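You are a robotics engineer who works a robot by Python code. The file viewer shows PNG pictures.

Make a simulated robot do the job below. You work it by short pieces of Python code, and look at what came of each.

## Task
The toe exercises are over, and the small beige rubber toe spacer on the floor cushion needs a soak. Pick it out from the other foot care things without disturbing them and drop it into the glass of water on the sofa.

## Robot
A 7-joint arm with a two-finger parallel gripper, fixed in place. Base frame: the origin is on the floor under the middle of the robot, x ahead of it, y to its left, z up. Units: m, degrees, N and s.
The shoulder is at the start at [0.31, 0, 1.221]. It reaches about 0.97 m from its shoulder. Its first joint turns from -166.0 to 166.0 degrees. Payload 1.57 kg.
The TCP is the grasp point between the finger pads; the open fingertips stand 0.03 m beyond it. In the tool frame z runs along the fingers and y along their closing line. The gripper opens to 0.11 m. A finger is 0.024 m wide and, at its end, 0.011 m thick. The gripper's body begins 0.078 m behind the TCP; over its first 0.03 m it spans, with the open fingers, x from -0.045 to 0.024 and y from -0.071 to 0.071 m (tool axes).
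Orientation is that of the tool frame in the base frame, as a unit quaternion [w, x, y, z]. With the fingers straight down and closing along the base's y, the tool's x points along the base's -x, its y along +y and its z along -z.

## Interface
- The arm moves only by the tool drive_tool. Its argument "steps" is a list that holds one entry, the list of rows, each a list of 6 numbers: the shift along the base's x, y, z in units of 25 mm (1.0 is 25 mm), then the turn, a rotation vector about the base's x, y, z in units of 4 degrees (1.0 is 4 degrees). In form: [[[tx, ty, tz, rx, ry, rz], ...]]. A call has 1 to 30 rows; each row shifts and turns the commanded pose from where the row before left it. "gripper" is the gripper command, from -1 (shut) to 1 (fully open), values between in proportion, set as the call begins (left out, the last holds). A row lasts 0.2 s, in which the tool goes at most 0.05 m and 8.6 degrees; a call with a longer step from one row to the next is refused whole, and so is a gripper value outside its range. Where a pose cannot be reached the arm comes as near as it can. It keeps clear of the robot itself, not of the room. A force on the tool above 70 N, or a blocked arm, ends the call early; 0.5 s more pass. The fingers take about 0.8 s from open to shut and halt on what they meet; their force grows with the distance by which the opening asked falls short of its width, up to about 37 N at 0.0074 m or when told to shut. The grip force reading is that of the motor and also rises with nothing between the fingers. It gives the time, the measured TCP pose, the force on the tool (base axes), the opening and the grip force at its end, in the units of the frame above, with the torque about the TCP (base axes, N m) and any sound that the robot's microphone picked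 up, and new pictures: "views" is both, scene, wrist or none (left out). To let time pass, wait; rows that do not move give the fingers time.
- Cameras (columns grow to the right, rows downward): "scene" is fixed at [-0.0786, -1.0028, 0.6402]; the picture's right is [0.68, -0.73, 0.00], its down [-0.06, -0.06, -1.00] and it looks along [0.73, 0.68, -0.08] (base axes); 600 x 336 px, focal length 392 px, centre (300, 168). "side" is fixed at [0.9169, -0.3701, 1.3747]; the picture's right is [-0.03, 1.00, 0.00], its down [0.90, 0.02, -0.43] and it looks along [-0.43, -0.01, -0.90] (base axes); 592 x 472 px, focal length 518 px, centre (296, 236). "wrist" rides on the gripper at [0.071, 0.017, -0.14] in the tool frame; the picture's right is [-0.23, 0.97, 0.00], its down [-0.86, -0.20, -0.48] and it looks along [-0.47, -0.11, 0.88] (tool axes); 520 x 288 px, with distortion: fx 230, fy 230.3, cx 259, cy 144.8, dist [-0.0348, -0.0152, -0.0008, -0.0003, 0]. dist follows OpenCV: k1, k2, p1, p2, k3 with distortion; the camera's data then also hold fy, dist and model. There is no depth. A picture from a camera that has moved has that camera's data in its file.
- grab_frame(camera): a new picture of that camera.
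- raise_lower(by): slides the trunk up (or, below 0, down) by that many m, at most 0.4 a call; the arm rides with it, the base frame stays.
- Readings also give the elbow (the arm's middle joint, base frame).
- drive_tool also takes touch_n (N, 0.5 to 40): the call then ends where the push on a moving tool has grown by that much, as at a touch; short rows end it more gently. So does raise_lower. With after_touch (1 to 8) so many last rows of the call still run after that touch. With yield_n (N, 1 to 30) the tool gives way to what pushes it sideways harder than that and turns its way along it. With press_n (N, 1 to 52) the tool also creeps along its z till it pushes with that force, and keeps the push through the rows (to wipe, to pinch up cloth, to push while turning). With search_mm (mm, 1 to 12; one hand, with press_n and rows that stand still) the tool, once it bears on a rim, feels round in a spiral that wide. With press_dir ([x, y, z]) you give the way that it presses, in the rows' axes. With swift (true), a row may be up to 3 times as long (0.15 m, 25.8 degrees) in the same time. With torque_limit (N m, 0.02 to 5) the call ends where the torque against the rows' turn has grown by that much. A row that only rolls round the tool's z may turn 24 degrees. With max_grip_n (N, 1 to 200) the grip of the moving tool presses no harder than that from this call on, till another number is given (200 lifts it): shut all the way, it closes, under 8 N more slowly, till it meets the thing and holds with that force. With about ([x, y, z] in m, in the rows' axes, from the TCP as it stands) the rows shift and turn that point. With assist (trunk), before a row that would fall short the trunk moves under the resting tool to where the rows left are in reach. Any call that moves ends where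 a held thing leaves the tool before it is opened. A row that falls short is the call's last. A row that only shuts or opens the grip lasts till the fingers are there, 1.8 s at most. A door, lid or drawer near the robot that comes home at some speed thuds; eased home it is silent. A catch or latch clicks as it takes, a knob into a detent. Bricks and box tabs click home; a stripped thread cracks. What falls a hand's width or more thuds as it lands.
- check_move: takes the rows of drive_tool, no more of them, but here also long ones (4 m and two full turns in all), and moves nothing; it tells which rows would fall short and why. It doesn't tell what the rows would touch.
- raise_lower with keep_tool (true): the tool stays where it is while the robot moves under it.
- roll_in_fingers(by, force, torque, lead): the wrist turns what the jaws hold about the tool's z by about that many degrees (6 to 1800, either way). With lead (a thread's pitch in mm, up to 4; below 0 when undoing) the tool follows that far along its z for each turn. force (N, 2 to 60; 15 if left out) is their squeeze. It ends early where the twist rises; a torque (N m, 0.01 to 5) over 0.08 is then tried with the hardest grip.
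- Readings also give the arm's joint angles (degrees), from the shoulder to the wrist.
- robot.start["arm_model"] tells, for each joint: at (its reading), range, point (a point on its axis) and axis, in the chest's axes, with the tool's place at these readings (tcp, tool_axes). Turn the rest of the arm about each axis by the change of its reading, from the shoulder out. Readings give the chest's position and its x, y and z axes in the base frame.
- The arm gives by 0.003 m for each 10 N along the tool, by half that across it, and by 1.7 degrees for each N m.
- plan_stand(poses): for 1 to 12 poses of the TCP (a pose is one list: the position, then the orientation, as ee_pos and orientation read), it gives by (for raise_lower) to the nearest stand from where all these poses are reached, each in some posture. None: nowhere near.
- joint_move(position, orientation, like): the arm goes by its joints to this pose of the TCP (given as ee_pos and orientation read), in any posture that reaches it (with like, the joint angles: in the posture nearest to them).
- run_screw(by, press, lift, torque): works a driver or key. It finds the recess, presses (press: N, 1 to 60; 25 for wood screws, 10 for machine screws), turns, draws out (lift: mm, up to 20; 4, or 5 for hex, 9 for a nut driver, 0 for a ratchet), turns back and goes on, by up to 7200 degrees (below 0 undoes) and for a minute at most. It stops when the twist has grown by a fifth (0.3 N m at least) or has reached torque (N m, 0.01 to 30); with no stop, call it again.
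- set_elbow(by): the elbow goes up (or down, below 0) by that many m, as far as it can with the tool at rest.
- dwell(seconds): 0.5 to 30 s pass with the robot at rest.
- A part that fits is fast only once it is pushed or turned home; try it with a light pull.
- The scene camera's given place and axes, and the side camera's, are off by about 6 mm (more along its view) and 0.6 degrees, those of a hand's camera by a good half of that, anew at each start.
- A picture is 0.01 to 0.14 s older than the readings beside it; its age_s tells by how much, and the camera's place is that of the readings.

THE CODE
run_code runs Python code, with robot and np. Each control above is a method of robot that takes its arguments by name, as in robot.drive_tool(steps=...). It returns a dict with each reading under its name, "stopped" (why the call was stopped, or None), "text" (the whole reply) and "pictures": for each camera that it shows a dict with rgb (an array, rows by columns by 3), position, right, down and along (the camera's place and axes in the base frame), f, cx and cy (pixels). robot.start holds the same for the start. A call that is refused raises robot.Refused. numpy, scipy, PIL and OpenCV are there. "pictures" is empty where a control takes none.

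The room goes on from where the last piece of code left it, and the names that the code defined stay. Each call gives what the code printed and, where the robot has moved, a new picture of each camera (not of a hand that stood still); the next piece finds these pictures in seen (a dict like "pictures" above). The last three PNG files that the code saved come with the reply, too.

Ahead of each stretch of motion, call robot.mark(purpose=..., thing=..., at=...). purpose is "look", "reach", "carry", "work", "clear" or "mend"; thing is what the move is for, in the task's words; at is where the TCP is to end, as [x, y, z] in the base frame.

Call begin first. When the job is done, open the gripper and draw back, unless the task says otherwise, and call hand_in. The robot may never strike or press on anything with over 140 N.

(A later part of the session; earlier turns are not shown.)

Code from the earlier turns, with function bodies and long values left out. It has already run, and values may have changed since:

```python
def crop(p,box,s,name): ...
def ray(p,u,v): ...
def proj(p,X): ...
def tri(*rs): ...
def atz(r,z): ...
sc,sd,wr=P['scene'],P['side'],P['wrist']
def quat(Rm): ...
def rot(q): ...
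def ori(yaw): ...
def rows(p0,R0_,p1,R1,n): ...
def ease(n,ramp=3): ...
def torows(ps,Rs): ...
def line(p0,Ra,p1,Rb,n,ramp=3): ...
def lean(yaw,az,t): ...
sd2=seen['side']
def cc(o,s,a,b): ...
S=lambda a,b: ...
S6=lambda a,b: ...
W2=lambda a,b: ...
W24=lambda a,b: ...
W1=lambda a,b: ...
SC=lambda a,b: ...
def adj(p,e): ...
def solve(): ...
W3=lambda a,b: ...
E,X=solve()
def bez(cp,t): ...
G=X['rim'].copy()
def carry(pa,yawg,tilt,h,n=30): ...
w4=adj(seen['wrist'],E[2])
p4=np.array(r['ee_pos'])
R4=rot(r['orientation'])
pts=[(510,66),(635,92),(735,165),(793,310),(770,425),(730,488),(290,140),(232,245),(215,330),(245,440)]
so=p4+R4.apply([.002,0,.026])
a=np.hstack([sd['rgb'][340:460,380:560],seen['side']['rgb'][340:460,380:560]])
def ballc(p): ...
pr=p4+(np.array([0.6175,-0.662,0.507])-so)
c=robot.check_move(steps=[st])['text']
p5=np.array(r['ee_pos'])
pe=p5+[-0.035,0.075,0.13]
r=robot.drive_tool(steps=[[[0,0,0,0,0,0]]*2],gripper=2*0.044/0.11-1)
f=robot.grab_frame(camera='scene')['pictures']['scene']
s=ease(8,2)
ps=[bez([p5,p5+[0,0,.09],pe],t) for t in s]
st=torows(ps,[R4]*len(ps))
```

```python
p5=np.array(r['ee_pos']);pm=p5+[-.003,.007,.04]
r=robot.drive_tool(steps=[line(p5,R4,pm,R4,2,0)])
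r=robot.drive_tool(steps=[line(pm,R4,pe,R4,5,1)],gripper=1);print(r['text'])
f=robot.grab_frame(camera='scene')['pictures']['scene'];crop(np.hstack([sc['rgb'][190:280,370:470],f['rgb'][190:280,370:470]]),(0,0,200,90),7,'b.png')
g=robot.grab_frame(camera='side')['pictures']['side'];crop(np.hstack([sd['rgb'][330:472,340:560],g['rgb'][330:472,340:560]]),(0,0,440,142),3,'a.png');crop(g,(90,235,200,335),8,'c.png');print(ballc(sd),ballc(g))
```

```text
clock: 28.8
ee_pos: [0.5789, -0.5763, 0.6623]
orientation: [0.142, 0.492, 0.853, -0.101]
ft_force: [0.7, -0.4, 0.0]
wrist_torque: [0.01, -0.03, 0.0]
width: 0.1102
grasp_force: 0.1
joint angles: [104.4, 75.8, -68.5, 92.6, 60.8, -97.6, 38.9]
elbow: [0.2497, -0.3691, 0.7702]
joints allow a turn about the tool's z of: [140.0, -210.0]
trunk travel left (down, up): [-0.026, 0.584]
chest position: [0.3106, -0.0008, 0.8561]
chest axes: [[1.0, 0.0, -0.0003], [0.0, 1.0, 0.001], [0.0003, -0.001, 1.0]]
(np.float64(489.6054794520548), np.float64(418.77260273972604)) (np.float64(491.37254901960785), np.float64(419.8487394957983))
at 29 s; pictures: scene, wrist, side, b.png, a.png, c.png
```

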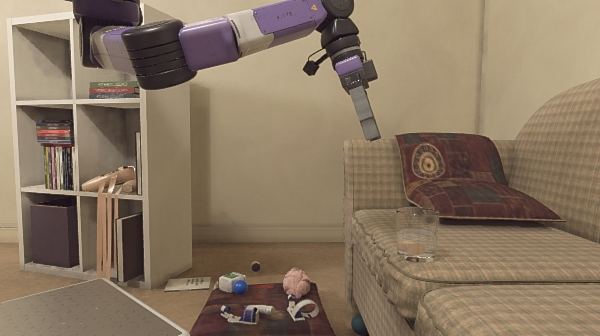

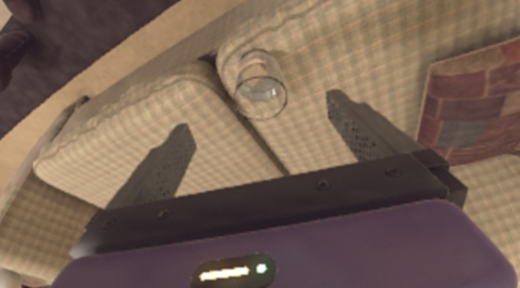

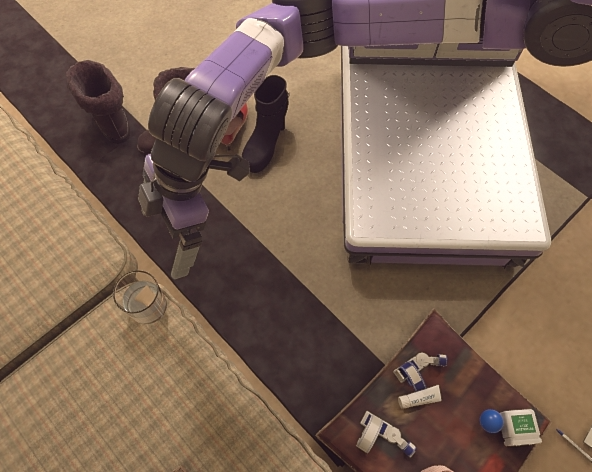

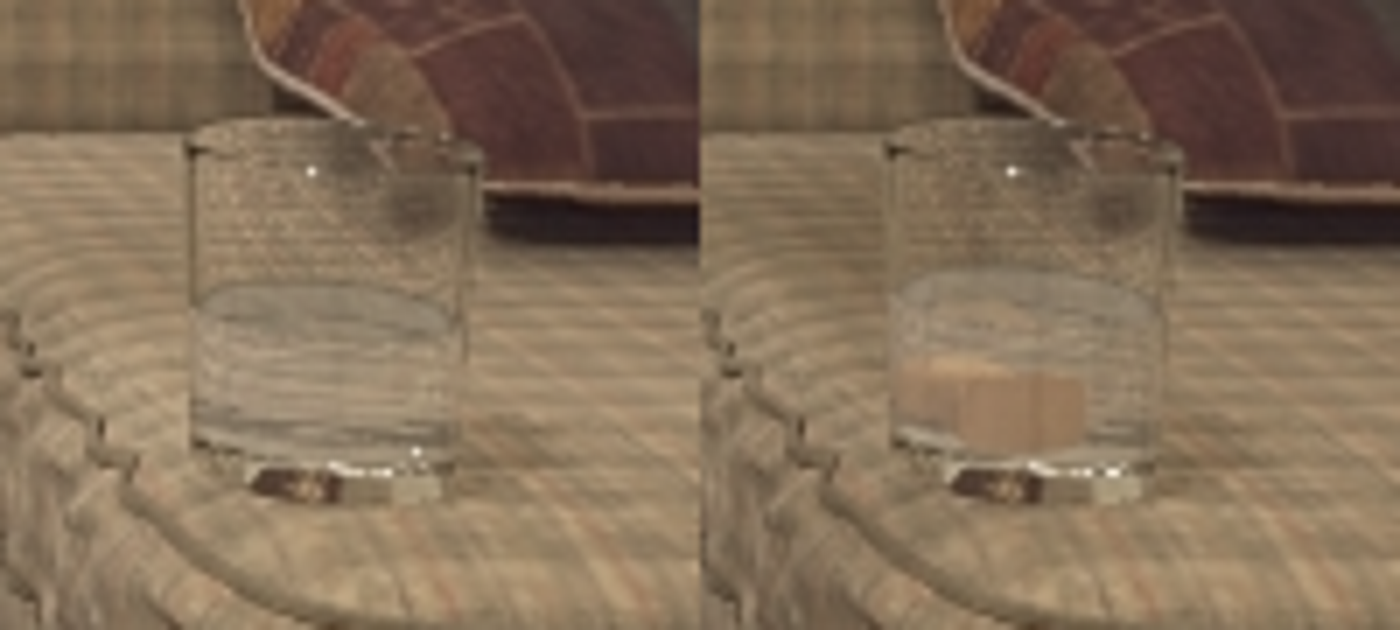

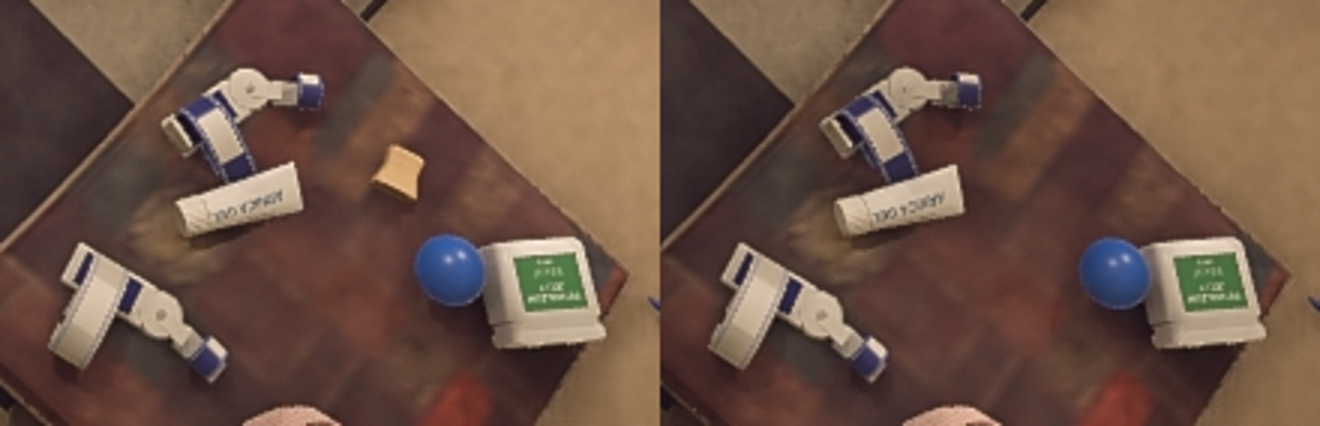

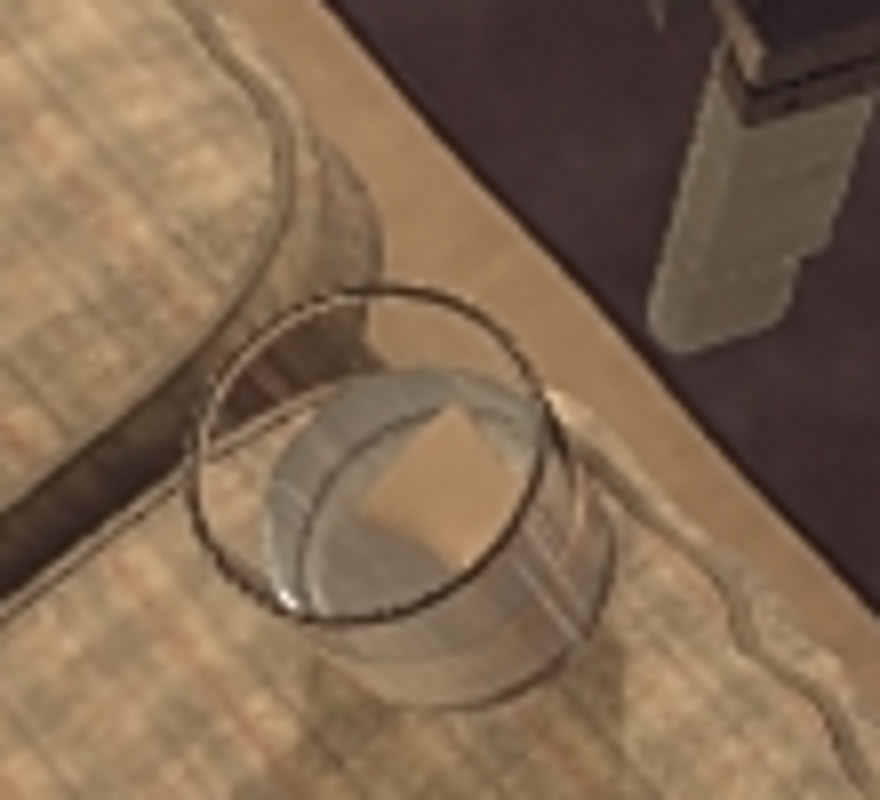

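Request:
hand_in()

```text
Handed in.
```

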